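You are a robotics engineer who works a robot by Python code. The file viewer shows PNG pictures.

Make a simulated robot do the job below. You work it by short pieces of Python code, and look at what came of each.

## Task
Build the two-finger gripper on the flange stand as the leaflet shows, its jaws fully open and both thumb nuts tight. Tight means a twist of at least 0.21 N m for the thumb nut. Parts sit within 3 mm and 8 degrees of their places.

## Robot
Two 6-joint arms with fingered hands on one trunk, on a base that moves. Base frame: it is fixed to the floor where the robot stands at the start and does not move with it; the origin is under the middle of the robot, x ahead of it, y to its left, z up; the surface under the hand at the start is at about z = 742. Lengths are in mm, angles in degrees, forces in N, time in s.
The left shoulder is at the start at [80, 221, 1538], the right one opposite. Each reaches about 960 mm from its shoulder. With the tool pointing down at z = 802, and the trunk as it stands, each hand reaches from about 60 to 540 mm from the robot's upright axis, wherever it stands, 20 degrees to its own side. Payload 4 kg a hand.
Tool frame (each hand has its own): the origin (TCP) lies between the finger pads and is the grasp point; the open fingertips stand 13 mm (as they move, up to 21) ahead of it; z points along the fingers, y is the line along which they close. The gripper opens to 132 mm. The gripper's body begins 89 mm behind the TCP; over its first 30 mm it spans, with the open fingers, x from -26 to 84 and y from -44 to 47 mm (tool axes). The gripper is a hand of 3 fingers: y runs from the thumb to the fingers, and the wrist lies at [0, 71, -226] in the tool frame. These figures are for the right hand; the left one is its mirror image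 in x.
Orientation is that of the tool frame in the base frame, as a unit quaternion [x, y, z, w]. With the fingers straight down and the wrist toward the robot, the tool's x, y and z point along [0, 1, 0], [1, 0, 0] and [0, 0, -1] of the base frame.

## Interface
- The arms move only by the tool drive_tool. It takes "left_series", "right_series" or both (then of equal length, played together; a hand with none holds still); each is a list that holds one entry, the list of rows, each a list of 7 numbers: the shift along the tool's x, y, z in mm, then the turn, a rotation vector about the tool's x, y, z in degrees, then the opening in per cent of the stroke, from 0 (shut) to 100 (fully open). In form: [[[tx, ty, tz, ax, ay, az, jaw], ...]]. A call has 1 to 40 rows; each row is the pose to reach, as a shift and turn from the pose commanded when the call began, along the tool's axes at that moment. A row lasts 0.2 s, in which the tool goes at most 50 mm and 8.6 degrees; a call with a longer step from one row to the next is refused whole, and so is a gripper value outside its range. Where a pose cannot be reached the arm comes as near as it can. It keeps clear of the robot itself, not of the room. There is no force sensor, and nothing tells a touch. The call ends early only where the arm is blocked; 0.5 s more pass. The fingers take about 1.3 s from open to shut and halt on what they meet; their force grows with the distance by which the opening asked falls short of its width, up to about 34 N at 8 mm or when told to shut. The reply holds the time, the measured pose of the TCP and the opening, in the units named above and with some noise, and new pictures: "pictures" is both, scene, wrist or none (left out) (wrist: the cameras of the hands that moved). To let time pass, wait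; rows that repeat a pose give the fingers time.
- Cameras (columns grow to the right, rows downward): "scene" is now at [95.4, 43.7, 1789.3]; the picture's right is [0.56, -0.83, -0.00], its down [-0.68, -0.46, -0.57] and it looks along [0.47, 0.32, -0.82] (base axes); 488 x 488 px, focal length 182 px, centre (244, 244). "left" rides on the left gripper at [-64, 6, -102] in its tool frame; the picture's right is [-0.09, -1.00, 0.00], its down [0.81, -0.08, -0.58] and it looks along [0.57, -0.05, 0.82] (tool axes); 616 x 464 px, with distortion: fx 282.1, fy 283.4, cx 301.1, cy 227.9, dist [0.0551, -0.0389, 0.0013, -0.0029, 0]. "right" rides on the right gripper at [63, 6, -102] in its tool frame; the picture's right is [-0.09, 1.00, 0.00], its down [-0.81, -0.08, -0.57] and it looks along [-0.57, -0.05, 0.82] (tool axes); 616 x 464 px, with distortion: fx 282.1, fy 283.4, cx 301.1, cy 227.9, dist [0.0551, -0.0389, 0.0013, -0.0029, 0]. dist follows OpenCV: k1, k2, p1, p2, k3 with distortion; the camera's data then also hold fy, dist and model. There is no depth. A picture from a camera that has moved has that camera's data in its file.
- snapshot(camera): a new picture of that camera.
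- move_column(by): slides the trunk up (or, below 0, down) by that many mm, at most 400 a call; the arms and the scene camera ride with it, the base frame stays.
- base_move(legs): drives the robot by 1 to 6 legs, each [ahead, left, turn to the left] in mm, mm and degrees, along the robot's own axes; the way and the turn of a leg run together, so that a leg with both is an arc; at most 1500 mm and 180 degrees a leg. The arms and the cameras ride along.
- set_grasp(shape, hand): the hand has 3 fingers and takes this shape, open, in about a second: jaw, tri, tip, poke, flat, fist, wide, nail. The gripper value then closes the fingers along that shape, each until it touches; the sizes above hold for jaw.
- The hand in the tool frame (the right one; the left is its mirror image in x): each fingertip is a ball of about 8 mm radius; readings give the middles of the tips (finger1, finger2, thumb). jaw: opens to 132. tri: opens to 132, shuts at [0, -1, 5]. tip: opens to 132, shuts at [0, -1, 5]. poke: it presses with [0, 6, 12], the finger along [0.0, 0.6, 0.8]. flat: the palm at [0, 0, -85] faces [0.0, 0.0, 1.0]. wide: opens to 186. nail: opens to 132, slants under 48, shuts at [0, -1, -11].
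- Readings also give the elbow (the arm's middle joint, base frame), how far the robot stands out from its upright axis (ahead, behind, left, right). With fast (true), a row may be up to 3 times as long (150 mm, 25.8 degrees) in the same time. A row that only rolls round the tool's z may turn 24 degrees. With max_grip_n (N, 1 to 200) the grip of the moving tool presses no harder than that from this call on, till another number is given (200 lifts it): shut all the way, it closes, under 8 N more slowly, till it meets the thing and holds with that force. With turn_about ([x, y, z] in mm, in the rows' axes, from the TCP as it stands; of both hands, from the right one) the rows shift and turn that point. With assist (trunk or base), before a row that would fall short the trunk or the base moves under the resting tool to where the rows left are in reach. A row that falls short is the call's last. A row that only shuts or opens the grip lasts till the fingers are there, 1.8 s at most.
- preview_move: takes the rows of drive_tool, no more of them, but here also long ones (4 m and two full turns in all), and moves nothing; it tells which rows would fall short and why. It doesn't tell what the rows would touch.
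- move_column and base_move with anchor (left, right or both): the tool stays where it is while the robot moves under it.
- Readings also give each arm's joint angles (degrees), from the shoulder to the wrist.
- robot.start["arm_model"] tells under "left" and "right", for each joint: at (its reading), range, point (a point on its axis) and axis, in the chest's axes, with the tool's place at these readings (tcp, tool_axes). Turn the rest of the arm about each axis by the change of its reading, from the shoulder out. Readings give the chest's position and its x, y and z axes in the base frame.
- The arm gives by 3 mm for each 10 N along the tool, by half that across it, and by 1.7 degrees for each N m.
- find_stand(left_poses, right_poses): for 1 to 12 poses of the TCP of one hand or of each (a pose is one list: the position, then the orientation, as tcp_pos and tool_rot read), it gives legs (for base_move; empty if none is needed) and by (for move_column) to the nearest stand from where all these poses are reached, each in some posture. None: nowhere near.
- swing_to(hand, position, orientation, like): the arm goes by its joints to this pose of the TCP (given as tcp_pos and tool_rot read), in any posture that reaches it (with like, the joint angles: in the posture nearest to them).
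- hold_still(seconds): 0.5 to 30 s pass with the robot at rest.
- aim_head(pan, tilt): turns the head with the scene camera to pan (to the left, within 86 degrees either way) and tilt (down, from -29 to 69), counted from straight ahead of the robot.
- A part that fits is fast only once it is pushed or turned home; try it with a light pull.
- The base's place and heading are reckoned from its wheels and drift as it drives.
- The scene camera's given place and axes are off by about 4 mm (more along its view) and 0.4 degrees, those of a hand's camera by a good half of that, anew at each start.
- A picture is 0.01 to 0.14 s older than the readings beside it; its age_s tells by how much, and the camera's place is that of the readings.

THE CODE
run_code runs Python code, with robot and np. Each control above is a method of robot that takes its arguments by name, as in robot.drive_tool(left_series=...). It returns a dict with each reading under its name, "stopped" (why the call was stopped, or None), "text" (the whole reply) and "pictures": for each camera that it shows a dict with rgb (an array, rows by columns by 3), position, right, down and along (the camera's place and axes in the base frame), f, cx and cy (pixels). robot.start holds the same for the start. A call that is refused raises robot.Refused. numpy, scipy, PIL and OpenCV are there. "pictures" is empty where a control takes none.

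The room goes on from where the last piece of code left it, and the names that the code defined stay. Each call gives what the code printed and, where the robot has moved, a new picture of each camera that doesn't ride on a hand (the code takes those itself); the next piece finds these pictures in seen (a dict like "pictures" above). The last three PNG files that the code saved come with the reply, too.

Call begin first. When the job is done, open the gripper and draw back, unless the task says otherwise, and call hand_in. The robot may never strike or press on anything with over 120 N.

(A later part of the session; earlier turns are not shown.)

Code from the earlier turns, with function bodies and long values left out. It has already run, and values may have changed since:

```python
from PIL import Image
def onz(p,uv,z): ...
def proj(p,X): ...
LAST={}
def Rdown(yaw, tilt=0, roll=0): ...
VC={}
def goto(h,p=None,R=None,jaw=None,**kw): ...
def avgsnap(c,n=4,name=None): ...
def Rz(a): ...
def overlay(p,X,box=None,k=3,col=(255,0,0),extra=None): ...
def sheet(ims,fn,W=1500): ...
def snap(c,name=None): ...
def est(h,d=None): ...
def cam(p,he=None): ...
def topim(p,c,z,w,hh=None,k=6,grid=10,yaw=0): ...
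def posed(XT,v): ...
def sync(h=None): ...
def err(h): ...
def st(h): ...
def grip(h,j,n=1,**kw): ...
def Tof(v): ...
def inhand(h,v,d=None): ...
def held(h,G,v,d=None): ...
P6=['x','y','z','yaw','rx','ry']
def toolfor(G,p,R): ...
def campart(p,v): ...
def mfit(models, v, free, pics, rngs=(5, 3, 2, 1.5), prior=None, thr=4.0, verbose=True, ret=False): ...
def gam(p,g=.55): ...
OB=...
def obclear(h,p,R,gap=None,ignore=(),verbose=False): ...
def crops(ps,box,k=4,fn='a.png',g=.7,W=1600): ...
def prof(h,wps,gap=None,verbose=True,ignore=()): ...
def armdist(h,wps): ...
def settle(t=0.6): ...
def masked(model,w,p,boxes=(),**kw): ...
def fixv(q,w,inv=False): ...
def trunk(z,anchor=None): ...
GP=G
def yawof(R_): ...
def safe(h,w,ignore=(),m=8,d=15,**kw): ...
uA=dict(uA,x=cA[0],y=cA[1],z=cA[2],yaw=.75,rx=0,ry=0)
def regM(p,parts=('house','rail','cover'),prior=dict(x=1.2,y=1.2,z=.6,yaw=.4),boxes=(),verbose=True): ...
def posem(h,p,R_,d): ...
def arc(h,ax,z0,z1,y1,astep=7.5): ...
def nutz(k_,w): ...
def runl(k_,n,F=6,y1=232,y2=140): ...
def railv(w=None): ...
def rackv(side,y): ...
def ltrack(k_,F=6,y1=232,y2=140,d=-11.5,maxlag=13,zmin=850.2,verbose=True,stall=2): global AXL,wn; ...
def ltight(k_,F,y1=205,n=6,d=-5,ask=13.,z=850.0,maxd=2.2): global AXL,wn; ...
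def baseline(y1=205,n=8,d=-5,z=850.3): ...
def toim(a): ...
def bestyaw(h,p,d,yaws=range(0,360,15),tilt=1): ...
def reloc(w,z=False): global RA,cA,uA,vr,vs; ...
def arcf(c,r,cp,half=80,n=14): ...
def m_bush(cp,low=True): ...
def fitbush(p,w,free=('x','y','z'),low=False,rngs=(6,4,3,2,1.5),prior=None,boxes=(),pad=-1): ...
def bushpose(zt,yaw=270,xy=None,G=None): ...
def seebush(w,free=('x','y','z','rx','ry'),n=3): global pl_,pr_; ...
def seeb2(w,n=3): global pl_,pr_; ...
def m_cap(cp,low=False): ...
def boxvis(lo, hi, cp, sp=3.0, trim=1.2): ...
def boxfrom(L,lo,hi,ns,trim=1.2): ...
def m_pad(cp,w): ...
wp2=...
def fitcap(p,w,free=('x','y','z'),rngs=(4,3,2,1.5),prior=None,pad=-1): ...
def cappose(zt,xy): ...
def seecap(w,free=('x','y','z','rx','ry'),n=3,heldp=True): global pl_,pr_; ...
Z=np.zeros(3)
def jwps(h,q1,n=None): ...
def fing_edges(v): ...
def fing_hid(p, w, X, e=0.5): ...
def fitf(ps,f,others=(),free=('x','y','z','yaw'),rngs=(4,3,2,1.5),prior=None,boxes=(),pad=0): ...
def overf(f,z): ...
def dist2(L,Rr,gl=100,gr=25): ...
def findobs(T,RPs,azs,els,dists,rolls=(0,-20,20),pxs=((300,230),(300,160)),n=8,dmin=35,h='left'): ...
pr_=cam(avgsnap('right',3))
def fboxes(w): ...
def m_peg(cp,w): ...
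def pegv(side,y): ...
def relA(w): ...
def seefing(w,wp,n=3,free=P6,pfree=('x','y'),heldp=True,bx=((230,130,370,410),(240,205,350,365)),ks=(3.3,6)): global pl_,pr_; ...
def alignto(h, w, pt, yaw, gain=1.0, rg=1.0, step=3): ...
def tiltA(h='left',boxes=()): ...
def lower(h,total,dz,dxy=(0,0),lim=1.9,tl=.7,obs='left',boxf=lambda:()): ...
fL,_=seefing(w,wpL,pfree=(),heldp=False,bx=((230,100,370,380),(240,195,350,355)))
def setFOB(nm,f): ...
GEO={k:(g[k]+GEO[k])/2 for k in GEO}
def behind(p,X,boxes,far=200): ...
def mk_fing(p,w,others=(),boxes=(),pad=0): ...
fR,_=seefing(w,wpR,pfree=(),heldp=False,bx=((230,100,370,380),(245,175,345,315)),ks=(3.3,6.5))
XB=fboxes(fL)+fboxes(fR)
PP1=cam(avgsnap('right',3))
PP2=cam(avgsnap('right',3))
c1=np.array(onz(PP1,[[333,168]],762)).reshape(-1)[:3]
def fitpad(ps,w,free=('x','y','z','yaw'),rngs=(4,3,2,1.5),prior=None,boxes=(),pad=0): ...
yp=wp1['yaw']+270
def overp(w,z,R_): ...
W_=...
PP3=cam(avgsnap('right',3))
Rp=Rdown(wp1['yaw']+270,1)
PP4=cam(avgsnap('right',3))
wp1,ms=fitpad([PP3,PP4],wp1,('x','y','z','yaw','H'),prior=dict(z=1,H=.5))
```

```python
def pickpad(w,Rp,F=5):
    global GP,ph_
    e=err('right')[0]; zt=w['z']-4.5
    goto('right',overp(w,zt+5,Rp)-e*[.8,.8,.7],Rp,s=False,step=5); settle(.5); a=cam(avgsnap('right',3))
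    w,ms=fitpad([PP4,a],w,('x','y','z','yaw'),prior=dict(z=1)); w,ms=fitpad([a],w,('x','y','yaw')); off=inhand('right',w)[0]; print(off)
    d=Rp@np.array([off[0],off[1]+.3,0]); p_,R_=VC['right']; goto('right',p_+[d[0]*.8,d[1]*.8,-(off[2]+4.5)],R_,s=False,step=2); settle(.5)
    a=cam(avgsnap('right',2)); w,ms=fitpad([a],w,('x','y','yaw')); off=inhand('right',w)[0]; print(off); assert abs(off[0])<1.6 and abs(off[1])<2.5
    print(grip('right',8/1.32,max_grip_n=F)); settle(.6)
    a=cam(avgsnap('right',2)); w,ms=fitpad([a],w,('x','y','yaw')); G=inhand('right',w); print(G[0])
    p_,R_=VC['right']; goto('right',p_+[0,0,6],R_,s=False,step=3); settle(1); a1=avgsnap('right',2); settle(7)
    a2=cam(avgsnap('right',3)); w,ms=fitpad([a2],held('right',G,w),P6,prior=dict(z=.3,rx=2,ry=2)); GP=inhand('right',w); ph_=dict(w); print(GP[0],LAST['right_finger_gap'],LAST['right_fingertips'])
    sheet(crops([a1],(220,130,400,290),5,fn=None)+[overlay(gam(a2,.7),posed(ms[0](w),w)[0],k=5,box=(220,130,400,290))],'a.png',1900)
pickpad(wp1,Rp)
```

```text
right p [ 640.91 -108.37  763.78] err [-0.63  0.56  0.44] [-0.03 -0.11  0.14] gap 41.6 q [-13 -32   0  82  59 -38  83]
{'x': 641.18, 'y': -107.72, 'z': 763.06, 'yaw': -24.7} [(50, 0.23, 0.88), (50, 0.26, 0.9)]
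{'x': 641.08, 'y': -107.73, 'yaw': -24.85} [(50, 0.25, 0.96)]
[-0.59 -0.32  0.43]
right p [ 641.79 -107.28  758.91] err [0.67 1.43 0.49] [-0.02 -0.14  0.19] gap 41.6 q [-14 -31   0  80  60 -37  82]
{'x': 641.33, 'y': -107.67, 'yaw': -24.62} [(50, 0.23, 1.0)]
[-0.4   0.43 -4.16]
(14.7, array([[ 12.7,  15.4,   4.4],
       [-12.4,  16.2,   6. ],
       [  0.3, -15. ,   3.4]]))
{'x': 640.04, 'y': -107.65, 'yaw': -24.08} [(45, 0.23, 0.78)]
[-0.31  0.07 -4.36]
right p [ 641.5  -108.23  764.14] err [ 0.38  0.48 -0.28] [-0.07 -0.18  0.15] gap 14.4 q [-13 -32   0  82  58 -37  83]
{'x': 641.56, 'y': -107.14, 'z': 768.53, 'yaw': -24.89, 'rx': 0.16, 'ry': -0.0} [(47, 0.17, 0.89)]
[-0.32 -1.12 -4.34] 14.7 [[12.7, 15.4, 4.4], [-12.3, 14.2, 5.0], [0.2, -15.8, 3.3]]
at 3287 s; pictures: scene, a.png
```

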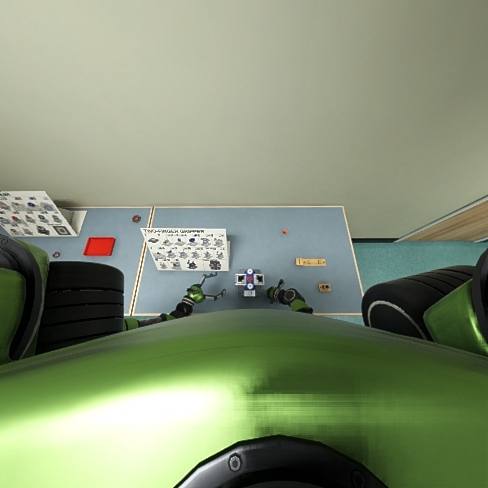

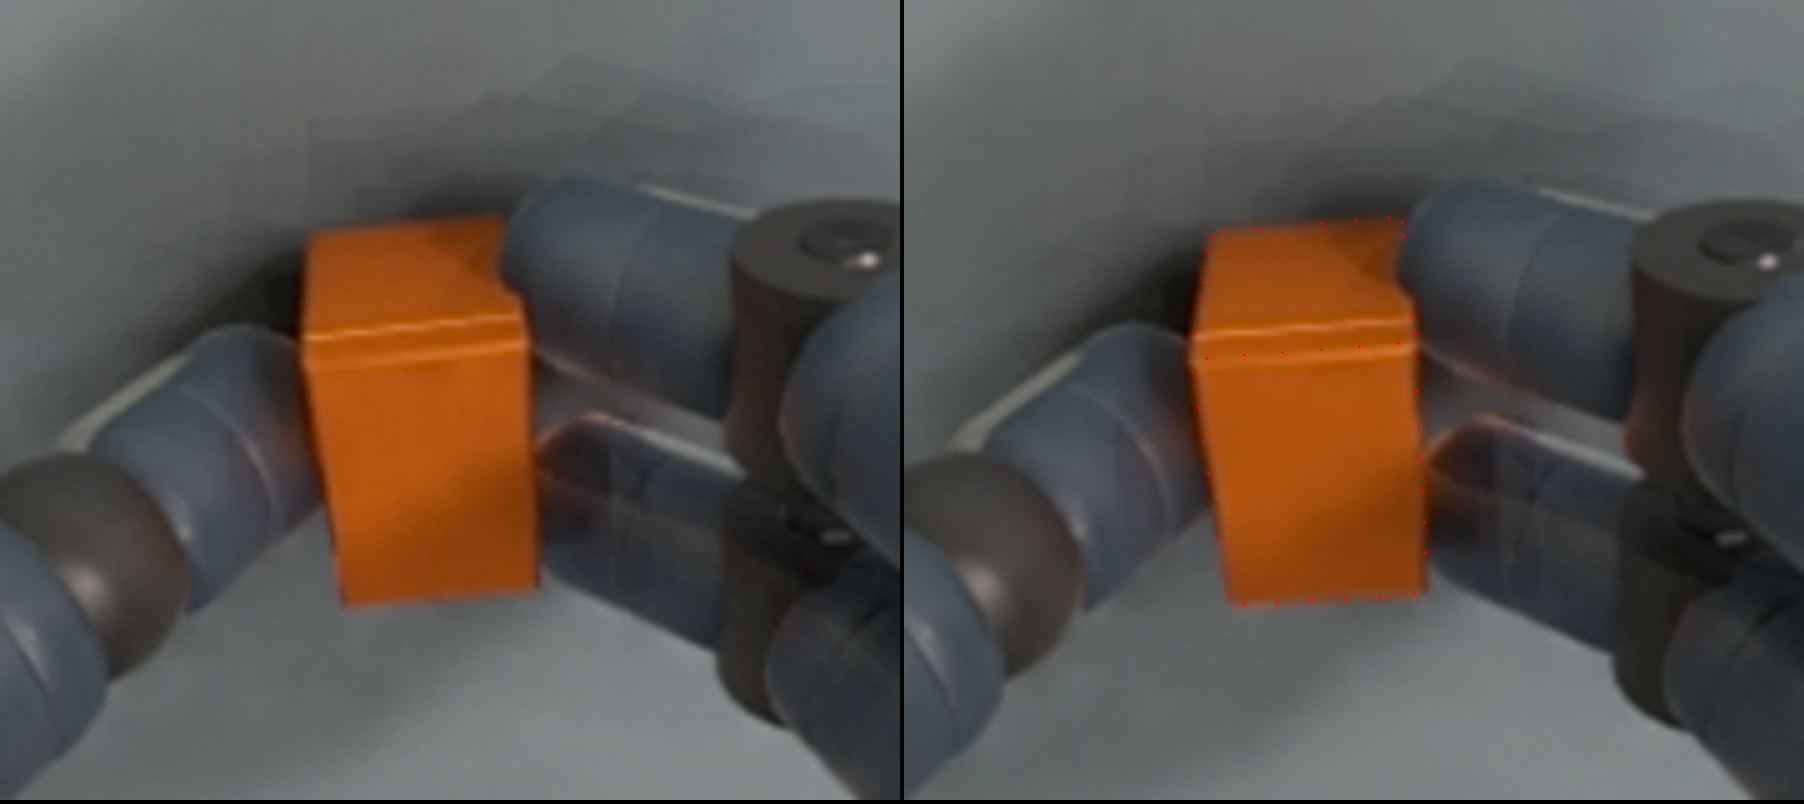

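```python
del OB['pad1']; p_,R_=est('right')
W_=[(p_+[0,0,60],R_),(np.array([690,-140,950.]),Rdown(262,1)),(np.array([700,-40,975.]),Rdown(270,1)),(np.array([690,50,975.]),Rdown(270,1))]
safe('right',W_,step=20,astep=5,d=30); settle(.5)
pl_=cam(avgsnap('left',5)); w=held('right',GP,ph_); uv=proj(pl_,Tof(w)[0]-[0,0,15]); print(uv,pl_['position'])
sheet([Image.fromarray(gam(pl_,.7)['rgb'])]+crops([pl_],(int(uv[0])-35,int(uv[1])-35,int(uv[0])+35,int(uv[1])+35),12,fn=None,g=.55),'a.png',1900)
```

```text
margin 25.8 leaflet 178 obst 20 j6 38 q [-48. -24.   0. 117.  29. -64. 132.]
armdist 74
right p [690.79  49.47 974.93] err [ 0.79 -0.53 -0.07] [ 0.16  0.3  -0.06] gap 14.7 q [-48 -24   0 117  30 -64 132]
[224.65 235.94] [629.57 261.26 869.03]
at 3292 s; pictures: scene, a.png
```

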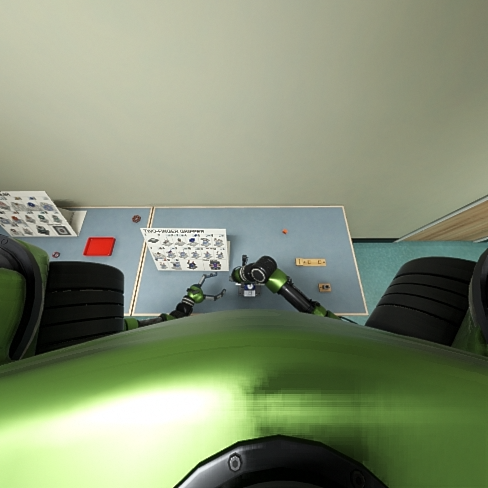

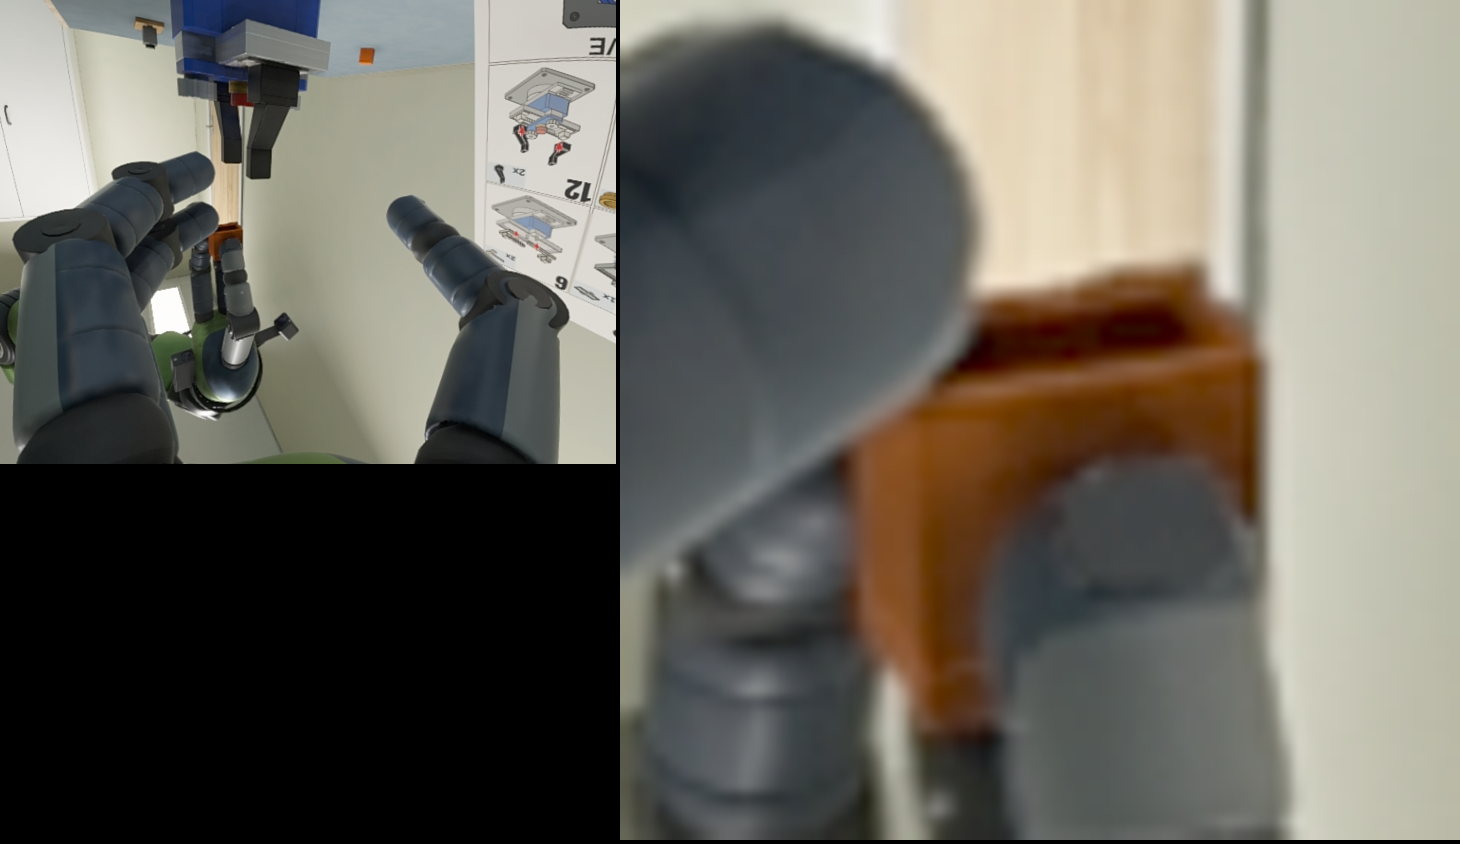

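```python
def tipof(f): c,R=Tof(f); return c+R@[0,(f['t0']+f['t1'])/2,f['z2']]
def padpose(xy,ztop): R_=Rz(uA['yaw'])@Rz(0); Rpad=R_; return toolfor(GP,np.r_[xy,ztop],Rpad)
P,R_=padpose(tipof(fL)[:2],tipof(fL)[2]+23+9); print(P,yawof(R_))
safe('right',[(P+[0,0,20],R_),(P,R_)],step=10,d=30); settle(.8)
def pboxes(w): return [(w,(-12.5,-8.6,-23.2),(12.5,8.6,.3))]
def seepad(w,f,n=3,free=P6,ffree=('x','y','z','yaw','rx','ry'),heldp=True,others=()):
    global pr_,pl_
    bb=XB+pboxes(w)
    pr_=regM(cam(avgsnap('right',n)),verbose=False,boxes=bb); pl_=regM(cam(avgsnap('left',n)),verbose=False,boxes=bb); ps=[pr_,pl_]
    if heldp: w=fixv(pr_,w)
    w,ms=fitpad(ps,w,free,rngs=(3,2,1.5),prior=dict(rx=3,ry=3) if 'rx' in free else None)
    f,mf=fitf(ps,f,others=others,free=ffree,rngs=(3,2,1.5),boxes=pboxes(w),prior=dict(rx=1,ry=1,z=.5,yaw=1) if 'rx' in ffree else None)
    ims=[]
    for q,m,m2,k,hw in zip(ps,ms,mf,(5,9),(75,42)):
        uv=proj(q,Tof(w)[0]-[0,0,22]); ims.append(overlay(gam(q,.55),posed(m(w),w)[0],k=k,box=(int(uv[0])-hw,int(uv[1])-hw-10,int(uv[0])+hw,int(uv[1])+hw+10),extra=posed(m2(f),f)[0]))
    sheet(ims,'a.png',1900); c,R=Tof(w); b=c+R@[0,0,-w['H']]
    print('pad bottom - tip',(b-tipof(f)).round(2),'pad top - tip',(c-tipof(f)).round(2),'ang',round((w['yaw']-f['yaw']+90)%180-90,2),round(w['rx'],2),round(w['ry'],2),'finger',relA(f),'shifts',pr_['shift'].round(1),pl_['shift'].round(1)); return w,f
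fL.update(GEO); fR.update(GEO)
w,fL=seepad(held('right',GP,ph_),fL,others=[fR])
```

```text
[720.84  43.38 946.35] 269.8016631146849
margin 31.3 leaflet 145 obst 16 j6 63 q [-42. -21.   0. 110.  33. -63. 124.]
armdist 79
right p [720.88  43.51 945.79] err [ 0.04  0.12 -0.57] [-0.18 -0.    0.07] gap 15.9 q [-42 -21   0 110  32 -63 124]
{'x': 721.06, 'y': 43.25, 'z': 951.16, 'yaw': -1.75, 'rx': 0.6, 'ry': -0.64} [(45, 0.19, 0.96), (55, 0.43, 0.69)]
{'x': 721.46, 'y': 63.53, 'z': 842.56, 'yaw': 178.45, 'rx': -0.05, 'ry': 0.47} [(69, 0.51, 0.55), (94, 0.31, 0.78)]
pad bottom - tip [ 1.   -1.1   9.72] pad top - tip [ 0.74 -1.33 32.61] ang -0.2 0.6 -0.64 finger [  0.36  52.92 842.56] shifts [-0.5 -0.9  0. ] [-0.8  0.4  0.1]
at 3295 s; pictures: scene, a.png
```

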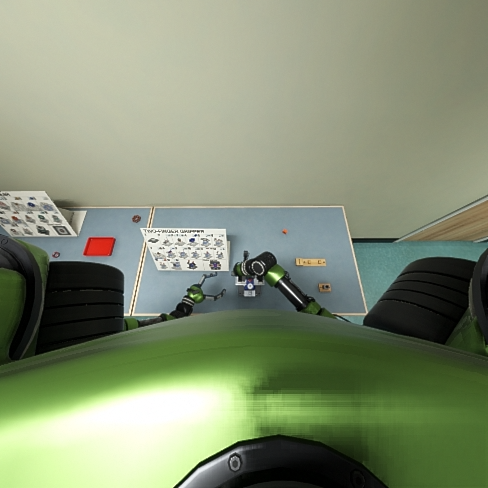

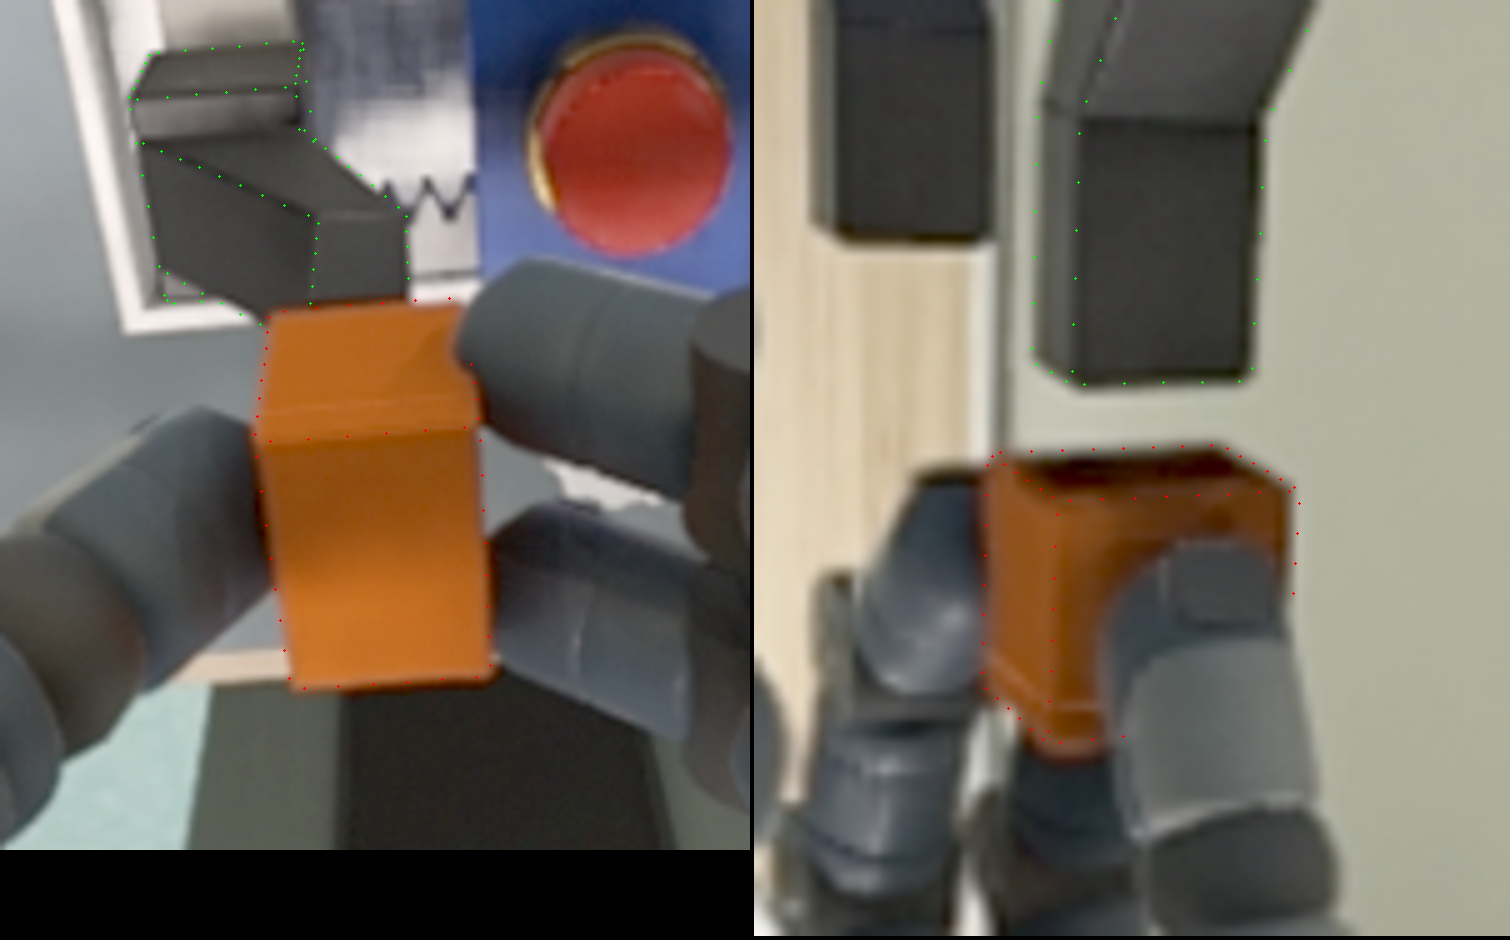

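```python
GP=inhand('right',fixv(pr_,w,True))
def paddiff(w,f): c,R=Tof(w); return c+R@[0,0,-w['H']]-tipof(f)
d=paddiff(w,fL); p_,R_=VC['right']; goto('right',p_+[-d[0],-d[1],3.2-d[2]],R_,s=False,step=2,quiet=True); settle(.6); st('right')
w,fL=seepad(held('right',GP,ph_),fL,others=[fR])
```

```text
right p [719.07  45.54 939.75] err [-0.76  1.06 -0.09] [-0.1  -0.02  0.1 ] gap 15.1 q [-43 -21   0 109  33 -62 124]
{'x': 719.15, 'y': 44.22, 'z': 944.49, 'yaw': -1.17, 'rx': 2.69, 'ry': -2.58} [(46, 0.16, 0.98), (54, 0.61, 0.5)]
{'x': 721.32, 'y': 63.87, 'z': 842.5, 'yaw': 179.07, 'rx': -0.66, 'ry': 0.4} [(61, 0.42, 0.66), (95, 0.3, 0.74)]
pad bottom - tip [-0.26  1.18  3.36] pad top - tip [-1.31  0.13 26.21] ang -0.24 2.69 -2.58 finger [  0.22  53.26 842.5 ] shifts [ 0.3 -1.2 -0. ] [-0.8  0.3  0.1]
at 3297 s; pictures: scene, a.png
```

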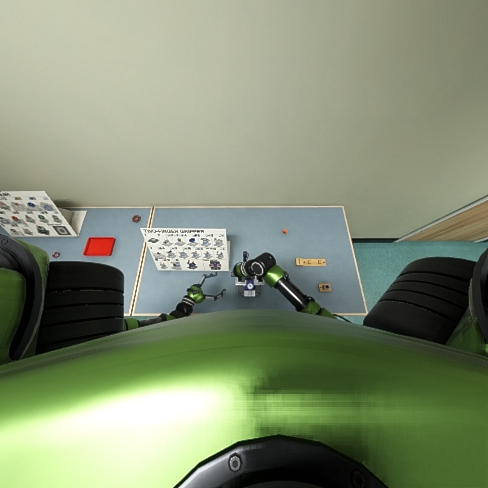

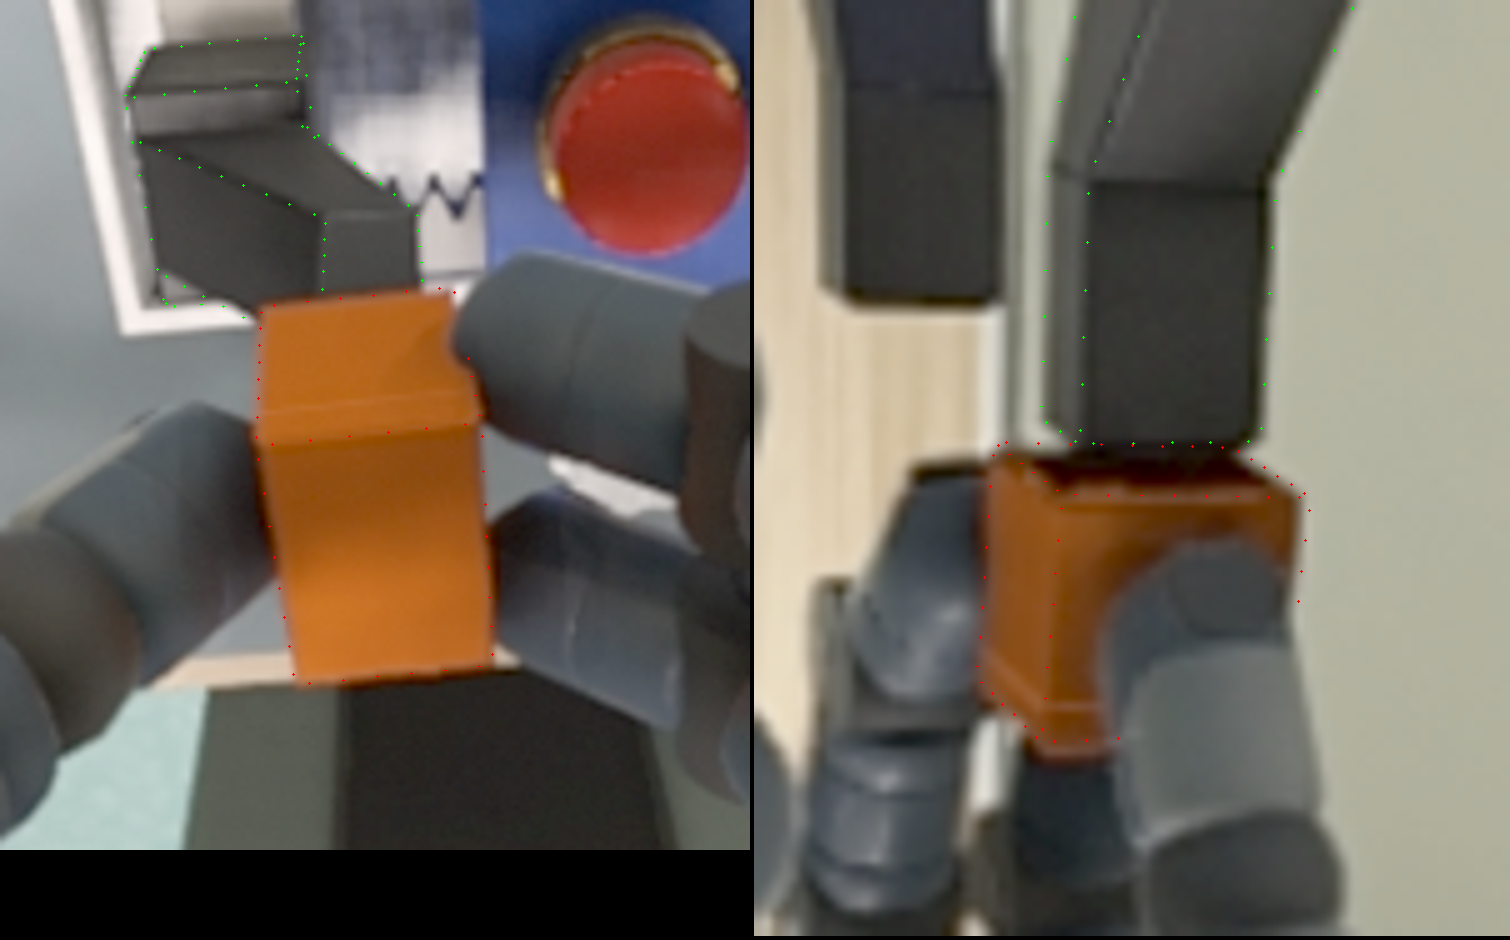

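```python
GP=inhand('right',fixv(pr_,w,True))
def tiltF(h='left'):
    p=cam(snap(h)); return p
ok=lower('right',9,1.5,dxy=(.4,-.8),lim=1.6,tl=1.0,boxf=lambda:XB)
w,fL=seepad(held('right',GP,ph_),fL,others=[fR])
```

```text
down 1.5 err [ 0.5 -0.8 -0.4] [-0.2  0.   0.1] 15.1 tilt [0.01 0.  ]
down 3.0 err [ 0.1 -1.5  0.1] [-0.2 -0.   0. ] 15.4 tilt [0.03 0.06]
down 4.5 err [ 0.4 -0.3  0.1] [-0.1 -0.   0.1] 15.8 tilt [0.03 0.01]
down 6.0 err [ 0.5 -1.7  0. ] [-0.1  0.   0. ] 15.9 tilt [-0.   -0.03]
down 7.5 err [ 0.4 -1.8 -0.2] [-0.1 -0.   0. ] 15.9 tilt [-0.01  0.02]
down 9.0 err [ 0.6 -1.3 -0.1] [-0.1 -0.1  0.1] 15.0 tilt [-0.03 -0.03]
{'x': 720.44, 'y': 42.95, 'z': 935.75, 'yaw': -1.26, 'rx': 2.47, 'ry': -2.07} [(46, 0.24, 0.89), (49, 0.42, 0.69)]
{'x': 721.24, 'y': 62.99, 'z': 842.23, 'yaw': 179.08, 'rx': -0.52, 'ry': 0.41} [(62, 0.5, 0.53), (83, 0.4, 0.67)]
pad bottom - tip [ 0.9   0.51 -5.17] pad top - tip [ 0.05 -0.45 17.69] ang -0.34 2.47 -2.07 finger [  0.15  52.38 842.23] shifts [ 0.4 -0.7  0.1] [-0.7  0.2  0. ]
at 3305 s; pictures: scene, a.png
```

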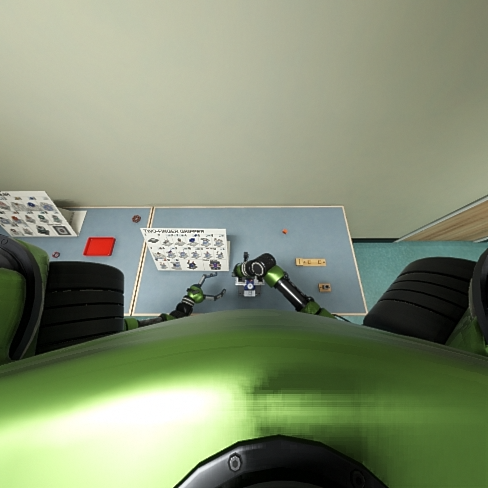

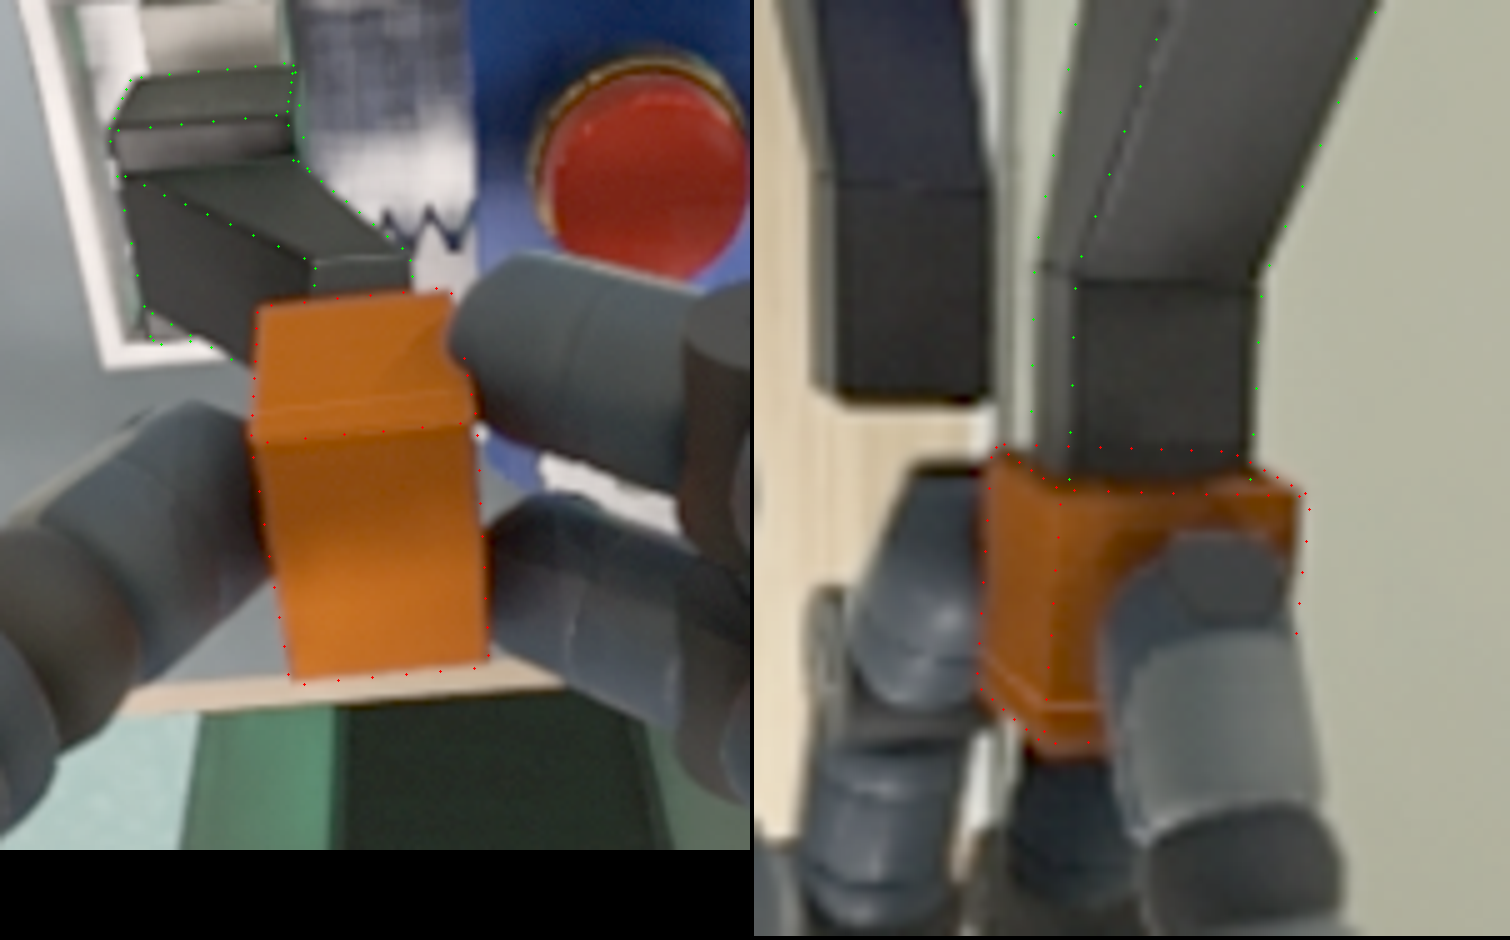

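```python
ok=lower('right',17,1.9,dxy=(0,.6),lim=1.9,tl=1.0,boxf=lambda:XB)
w,fL=seepad(held('right',GP,ph_),fL,others=[fR])
```

```text
down 1.9 err [ 0.4  0.1 -0.3] [-0.2 -0.   0. ] 14.8 tilt [0.03 0.04]
down 3.8 err [ 0.5 -0.8 -0.8] [-0.2  0.   0. ] 14.7 tilt [-0.04 -0.06]
down 5.7 err [0.2 0.9 0.5] [-0.1 -0.   0.1] 14.7 tilt [ 0.01 -0.  ]
down 7.6 err [-0.6 -0.1 -0.5] [-0.1 -0.1  0.1] 14.7 tilt [0.02 0.05]
down 9.5 err [-0.1 -0.2  0.1] [-0.2 -0.   0.1] 14.5 tilt [0.03 0.03]
down 11.4 err [-0.6 -0.6 -0.4] [-0.2  0.   0. ] 14.5 tilt [-0.03 -0.01]
down 13.3 err [ 0.1 -0.2  0.3] [-0.1 -0.   0. ] 14.5 tilt [0.07 0.15]
down 15.2 err [-0.2 -0.6  1.6] [-0.2 -0.   0.1] 14.5 tilt [0.06 0.11]
down 17.0 err [-0.1 -0.1  2.9] [-0.1 -0.2  0. ] 14.7 tilt [0.07 0.04]
{'x': 719.76, 'y': 43.87, 'z': 922.26, 'yaw': -1.72, 'rx': 0.87, 'ry': -2.44} [(45, 0.25, 0.93), (50, 0.48, 0.58)]
{'x': 721.44, 'y': 63.24, 'z': 842.42, 'yaw': 178.47, 'rx': -0.39, 'ry': 0.35} [(58, 0.4, 0.57), (74, 0.29, 0.65)]
pad bottom - tip [  0.28   0.35 -18.91] pad top - tip [-0.71  0.03  3.96] ang -0.19 0.87 -2.44 finger [  0.35  52.64 842.42] shifts [ 0.2 -0.9  0.1] [-0.7  0.   0.8]
at 3316 s; pictures: scene, a.png
```

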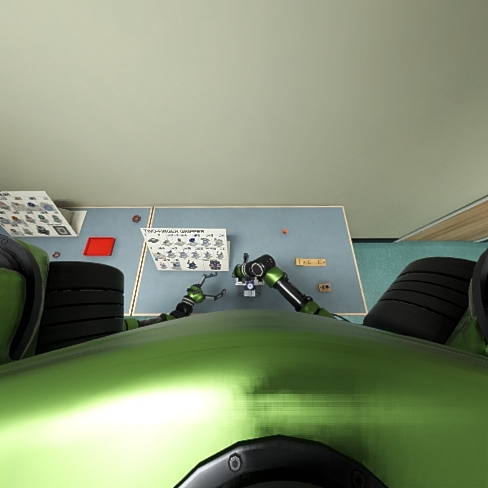

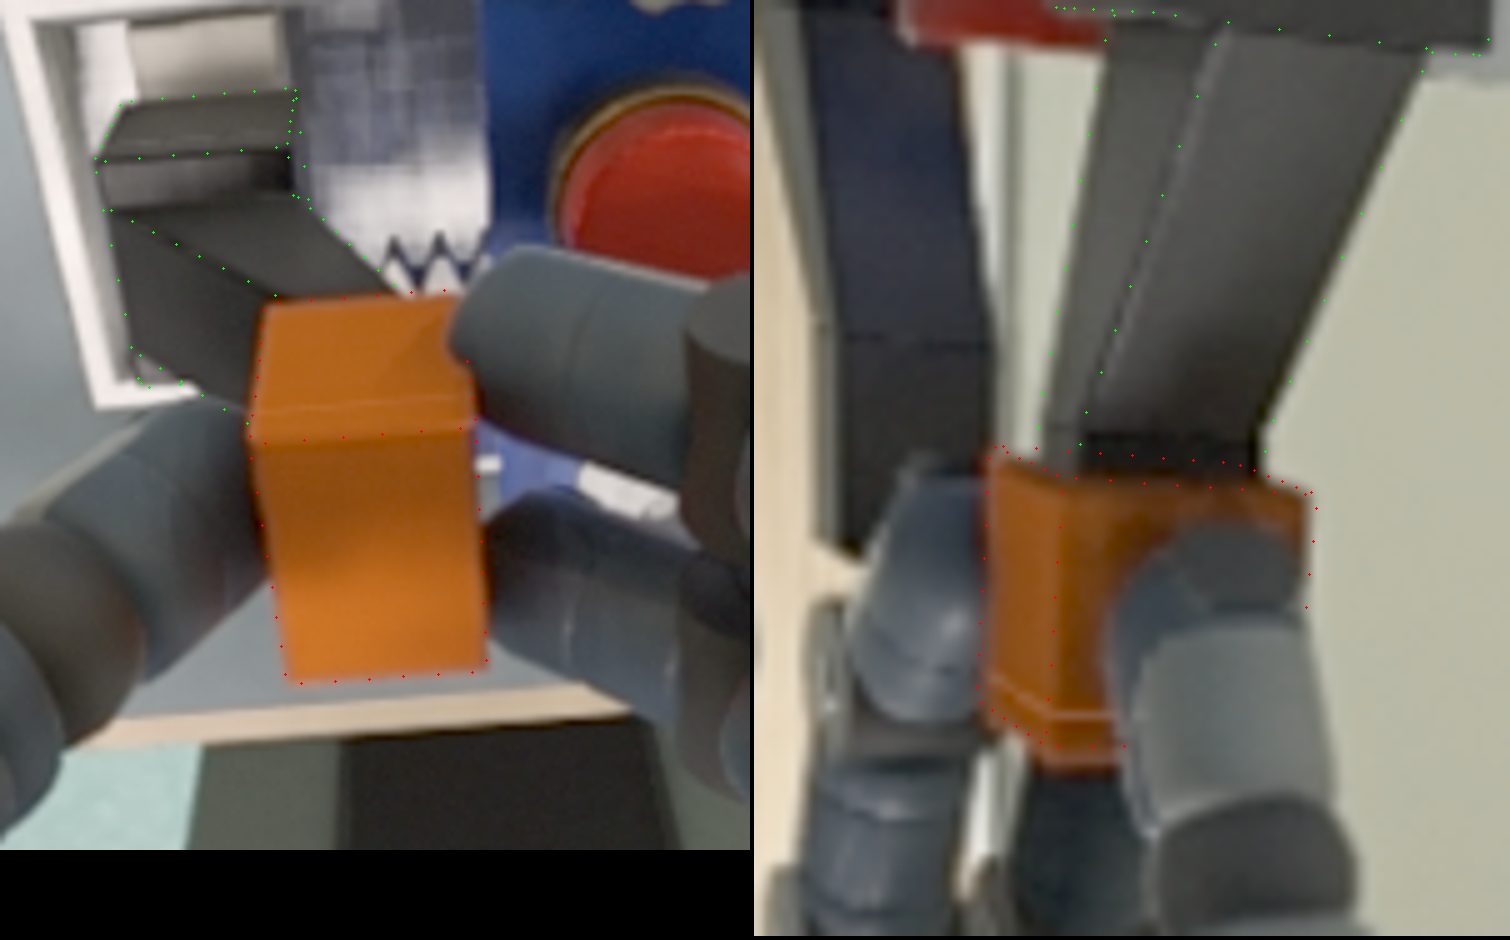

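```python
p_,R_=VC['right']; goto('right',p_+[0,0,2.2],R_,s=False,step=2,quiet=True); grip('right',36/1.32); settle(.5); goto('right',p_+[0,0,36],R_,s=False,step=5); settle(.5)
padL,fL=seepad(w,fL,others=[fR],heldp=False)
```

```text
right p [720.35  43.29 949.15] err [ 0.12 -1.   -0.69] [-0.16 -0.12  0.1 ] gap 37.0 q [-42 -21   0 111  32 -64 124]
{'x': 720.32, 'y': 43.89, 'z': 922.65, 'yaw': -1.25, 'rx': -0.01, 'ry': 0.18} [(50, 0.23, 0.86), (58, 0.22, 0.81)]
{'x': 721.18, 'y': 63.41, 'z': 842.48, 'yaw': 179.25, 'rx': -0.77, 'ry': 0.29} [(50, 0.43, 0.64), (75, 0.28, 0.72)]
pad bottom - tip [ -0.28   0.4  -18.47] pad top - tip [-0.2   0.41  4.42] ang -0.5 -0.01 0.18 finger [  0.08  52.8  842.48] shifts [ 0.  -0.6  0. ] [-0.8  0.2  0. ]
at 3320 s; pictures: scene, a.png
```

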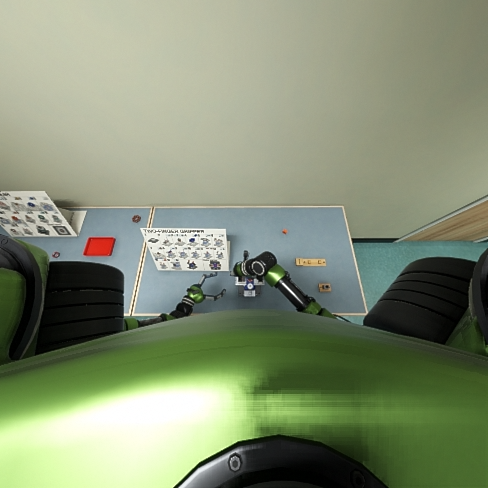

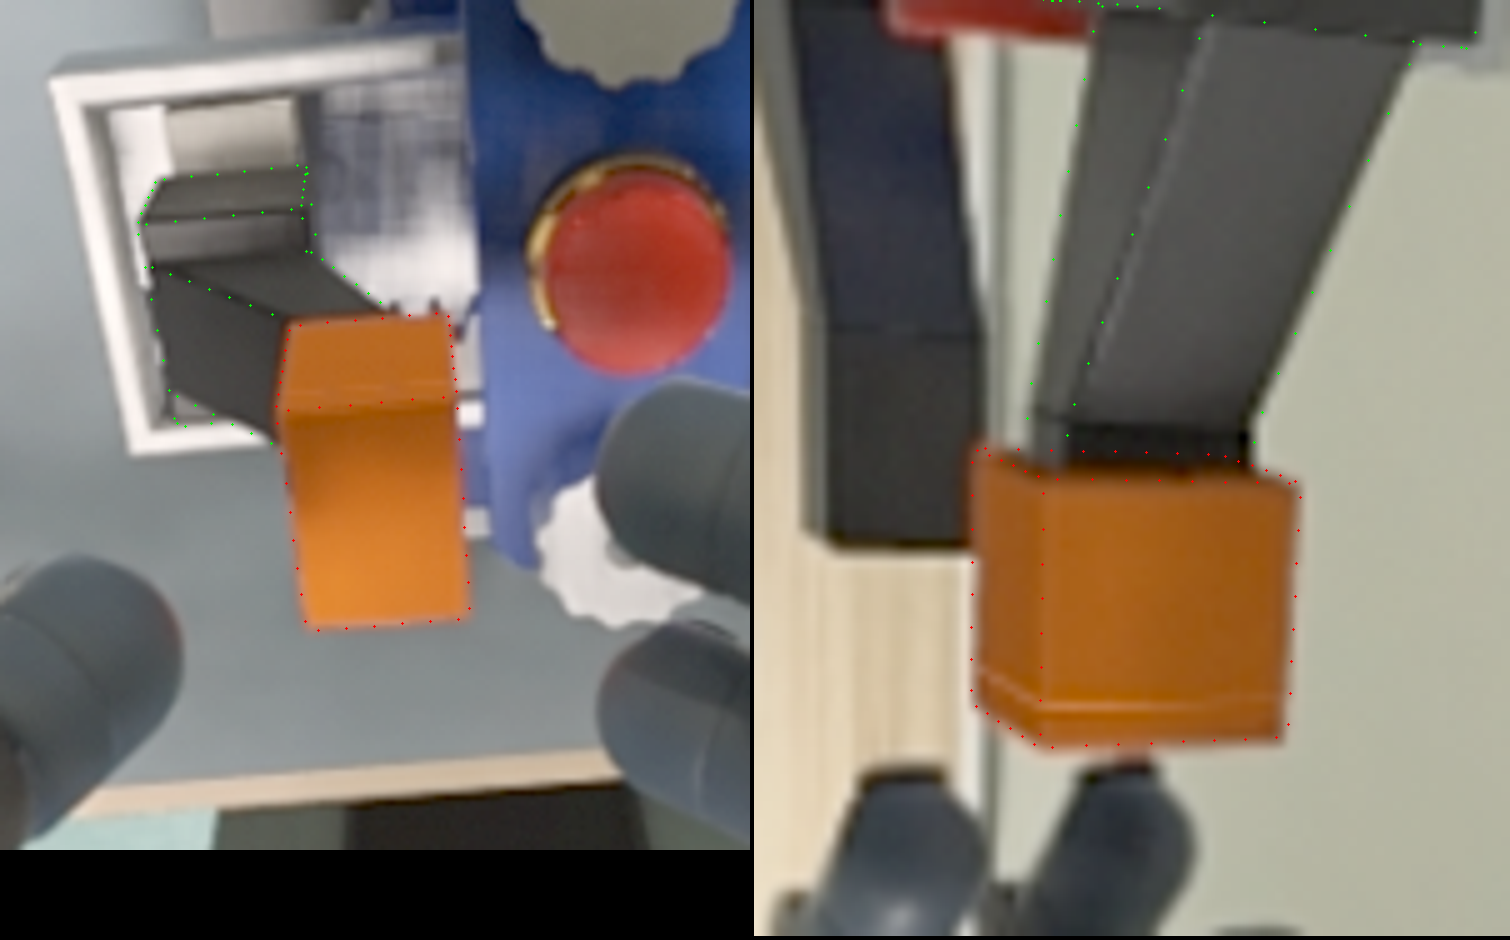

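```python
def setPOB(nm,w): OB[nm]=(w['x']-12.5,w['x']+12.5,w['y']-8.6,w['y']+8.6,w['z']+.5)
setFOB('fL',fL); setPOB('padL',padL); XB=fboxes(fL)+fboxes(fR)+pboxes(padL)
sync('left'); PLo4=VC['left']
Rp=Rdown(wp2['yaw']+90,1)
W_=[(np.array([722,30,965.]),Rdown(270,1)),(np.array([780,-130,965.]),Rdown(290,-5)),(np.array([860,-200,940.]),Rdown(350,-22)),(np.array([880,-210,930.]),Rdown(50,-22)),(np.array([900,-210,930.]),Rdown(100,-12)),(np.array([950,-215,950.]),Rdown(141,1))]
print(prof('right',W_),armdist('right',W_))
for dP in ((0,0,90),(-10,15,90),(0,25,90),(10,-10,90)): print(dP,prof('left',[(PLo4[0]+dP,PLo4[1])]))
```

```text
margin 3.0 leaflet 152 obst 23 j6 63 q [  -4.   -4.    0.   96.  -30.  -63. -130.]
12.034635185663547 83.7136407500867
margin 12.0 leaflet 121 obst 83 j6 61 q [ -79.  -54.    0.   97. -106.  -61.   40.]
(0, 0, 90) 47.9985988443143
margin 10.5 leaflet 122 obst 84 j6 59 q [ -75.  -55.    0.   96. -111.  -59.   43.]
(-10, 15, 90) 42.003177481693854
margin 9.8 leaflet 120 obst 84 j6 64 q [ -82.  -56.    0.   96. -106.  -64.   43.]
(0, 25, 90) 39.381998559083
margin 13.0 leaflet 119 obst 80 j6 64 q [ -86.  -53.    0.   97. -100.  -66.   37.]
(10, -10, 90) 52.164046119373836
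at 3320 s; pictures: none, as the robot has not moved
```

```python
W_[2]=(np.array([850,-200,915.]),Rdown(350,-24)); W_[3]=(np.array([860,-210,905.]),Rdown(50,-24)); W_[4]=(np.array([890,-210,915.]),Rdown(100,-14))
safe('right',W_,step=30,astep=7.5); grip('right',40/1.32)
safe('left',[(PLo4[0]+[0,0,100],PLo4[1])])
trunk(1465)
safe('right',[(overp(wp2,820,Rp),Rp)]); settle(.5); PP3=cam(avgsnap('right',3))
wp2.update(a=wp1['a'],b=wp1['b'],H=22.9,z=765)
wp2,ms=fitpad([PP3],wp2,('x','y','yaw'),rngs=(8,6,4,3,2,1.5)); print(inhand('right',wp2)[0])
Rp=Rdown(wp2['yaw']+90,1); safe('right',[(overp(wp2,787,Rp),Rp)],ignore=('pad2',),step=8); settle(.5); PP4=cam(avgsnap('right',3))
wp2,ms=fitpad([PP3,PP4],wp2,('x','y','z','yaw'),prior=dict(z=2)); print(inhand('right',wp2)[0])
sheet([overlay(gam(q,.7),posed(m(wp2),wp2)[0],k=7) for q,m in zip([PP3,PP4],ms)],'a.png',1900)
```

```text
margin 6.9 leaflet 152 obst 23 j6 63 q [  -4.   -4.    0.   96.  -30.  -63. -130.]
armdist 84
right p [ 949.29 -214.1   950.61] err [-0.71  0.9   0.61] [ 0.18  0.09 -0.16] gap 37.1 q [  -4   -5    0   97  -30  -64 -130]
margin 10.6 leaflet 121 obst 82 j6 61 q [ -79.  -55.    0.  100. -106.  -61.   38.]
armdist 292
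left p [ 690.58  166.81 1008.59] err [0.05 1.31 2.04] [ 0.16  0.03 -0.02] gap 73.4 q [ -77  -56    0  101 -107  -59   38]
chest [ 460.16   28.96 1466.3 ] [-719.0, 121.0] epoch 37
left p [689.89 166.36 899.17] err [0. 0. 0.] [-0.  0. -0.] gap 73.4 q [ -77  -56    0  100 -108  -59   38]
right p [ 948.6  -215.17  841.63] err [0. 0. 0.] [ 0.  0. -0.] gap 41.2 q [  -4   -5    0   97  -30  -64 -130]
epoch 37 3 [ 459.58   27.49 1467.31]
margin 42.0 leaflet 135 obst 40 j6 57 q [  -3.   11.    0.   75.  -31.  -57. -128.]
armdist 291
right p [1044.26 -216.29  820.81] err [ 1.18 -0.48  0.81] [-0.39 -0.23 -0.  ] gap 41.2 q [  -3   10    0   76  -32  -57 -128]
{'x': 1041.87, 'y': -216.73, 'yaw': 51.42} [(50, 0.2, 0.9)]
[ 1.44  2.72 55.39]
margin 45.3 leaflet 135 obst 30 j6 52 q [  -3.   12.    0.   68.  -34.  -52. -124.]
armdist 299
right p [1041.   -216.25  787.5 ] err [-0.57  0.24  0.5 ] [ 0.06 -0.14  0.31] gap 41.2 q [  -3   11    0   69  -33  -52 -125]
{'x': 1042.4, 'y': -216.55, 'z': 765.22, 'yaw': 50.98} [(50, 0.49, 0.58), (50, 0.32, 0.86)]
[-0.4  -0.92 22.33]
at 3339 s; pictures: scene, a.png
```

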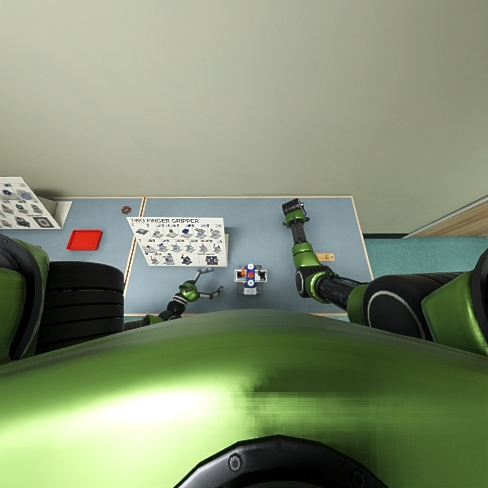

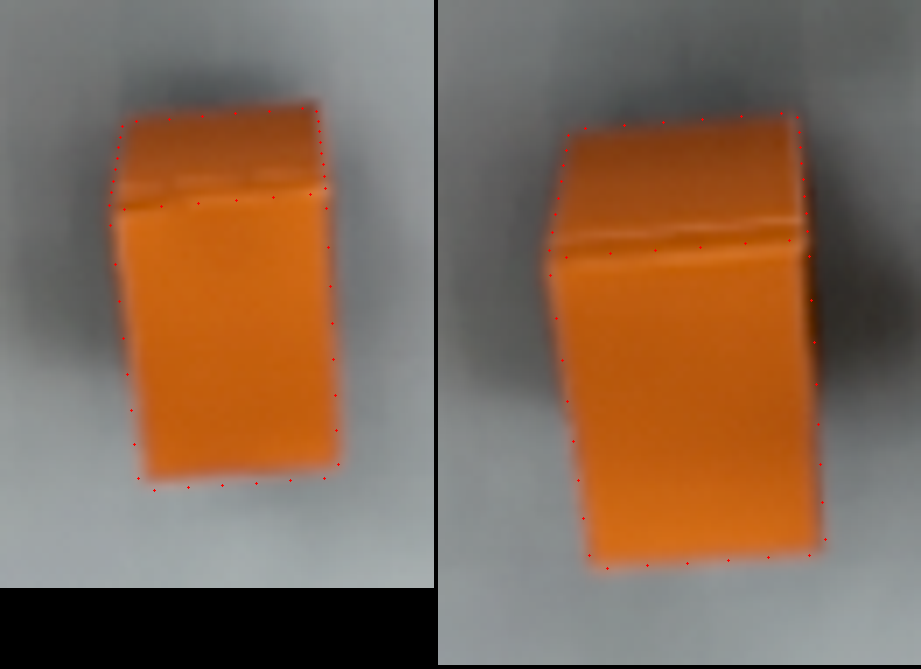

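```python
pickpad(wp2,Rp)
```

```text
right p [1041.44 -215.2   765.51] err [-1.06  1.42  0.15] [ 0.1  -0.19  0.38] gap 41.2 q [  -3   12    0   64  -35  -48 -122]
{'x': 1042.7, 'y': -216.29, 'z': 765.61, 'yaw': 51.2} [(50, 0.3, 0.68), (50, 0.22, 0.74)]
{'x': 1042.9, 'y': -216.04, 'yaw': 51.18} [(50, 0.21, 0.88)]
[-0.16 -1.69 -0.04]
right p [1041.65 -216.11  760.24] err [-1.81  1.11 -0.65] [ 0.08 -0.04  0.32] gap 41.2 q [  -3   13    0   62  -36  -48 -121]
{'x': 1042.6, 'y': -216.38, 'yaw': 51.07} [(50, 0.26, 0.9)]
[ 0.4  -0.1  -4.47]
(14.2, array([[ 12.3,  14.4,   5. ],
       [-12.5,  15.1,   5.8],
       [ -0.6, -16.1,   4. ]]))
{'x': 1043.08, 'y': -216.85, 'yaw': 51.93} [(45, 0.33, 0.69)]
[ 0.43 -0.76 -4.46]
right p [1043.87 -215.84  767.36] err [0.42 1.38 0.47] [ 0.14 -0.27  0.28] gap 13.9 q [  -3   13    0   64  -35  -49 -122]
{'x': 1043.82, 'y': -216.15, 'z': 771.58, 'yaw': 51.37, 'rx': -1.92, 'ry': -0.66} [(45, 0.23, 0.84)]
[ 0.31 -0.2  -4.25] 14.4 [[12.3, 14.4, 5.0], [-12.5, 15.1, 5.8], [0.5, -15.2, 3.5]]
at 3353 s; pictures: scene, a.png
```

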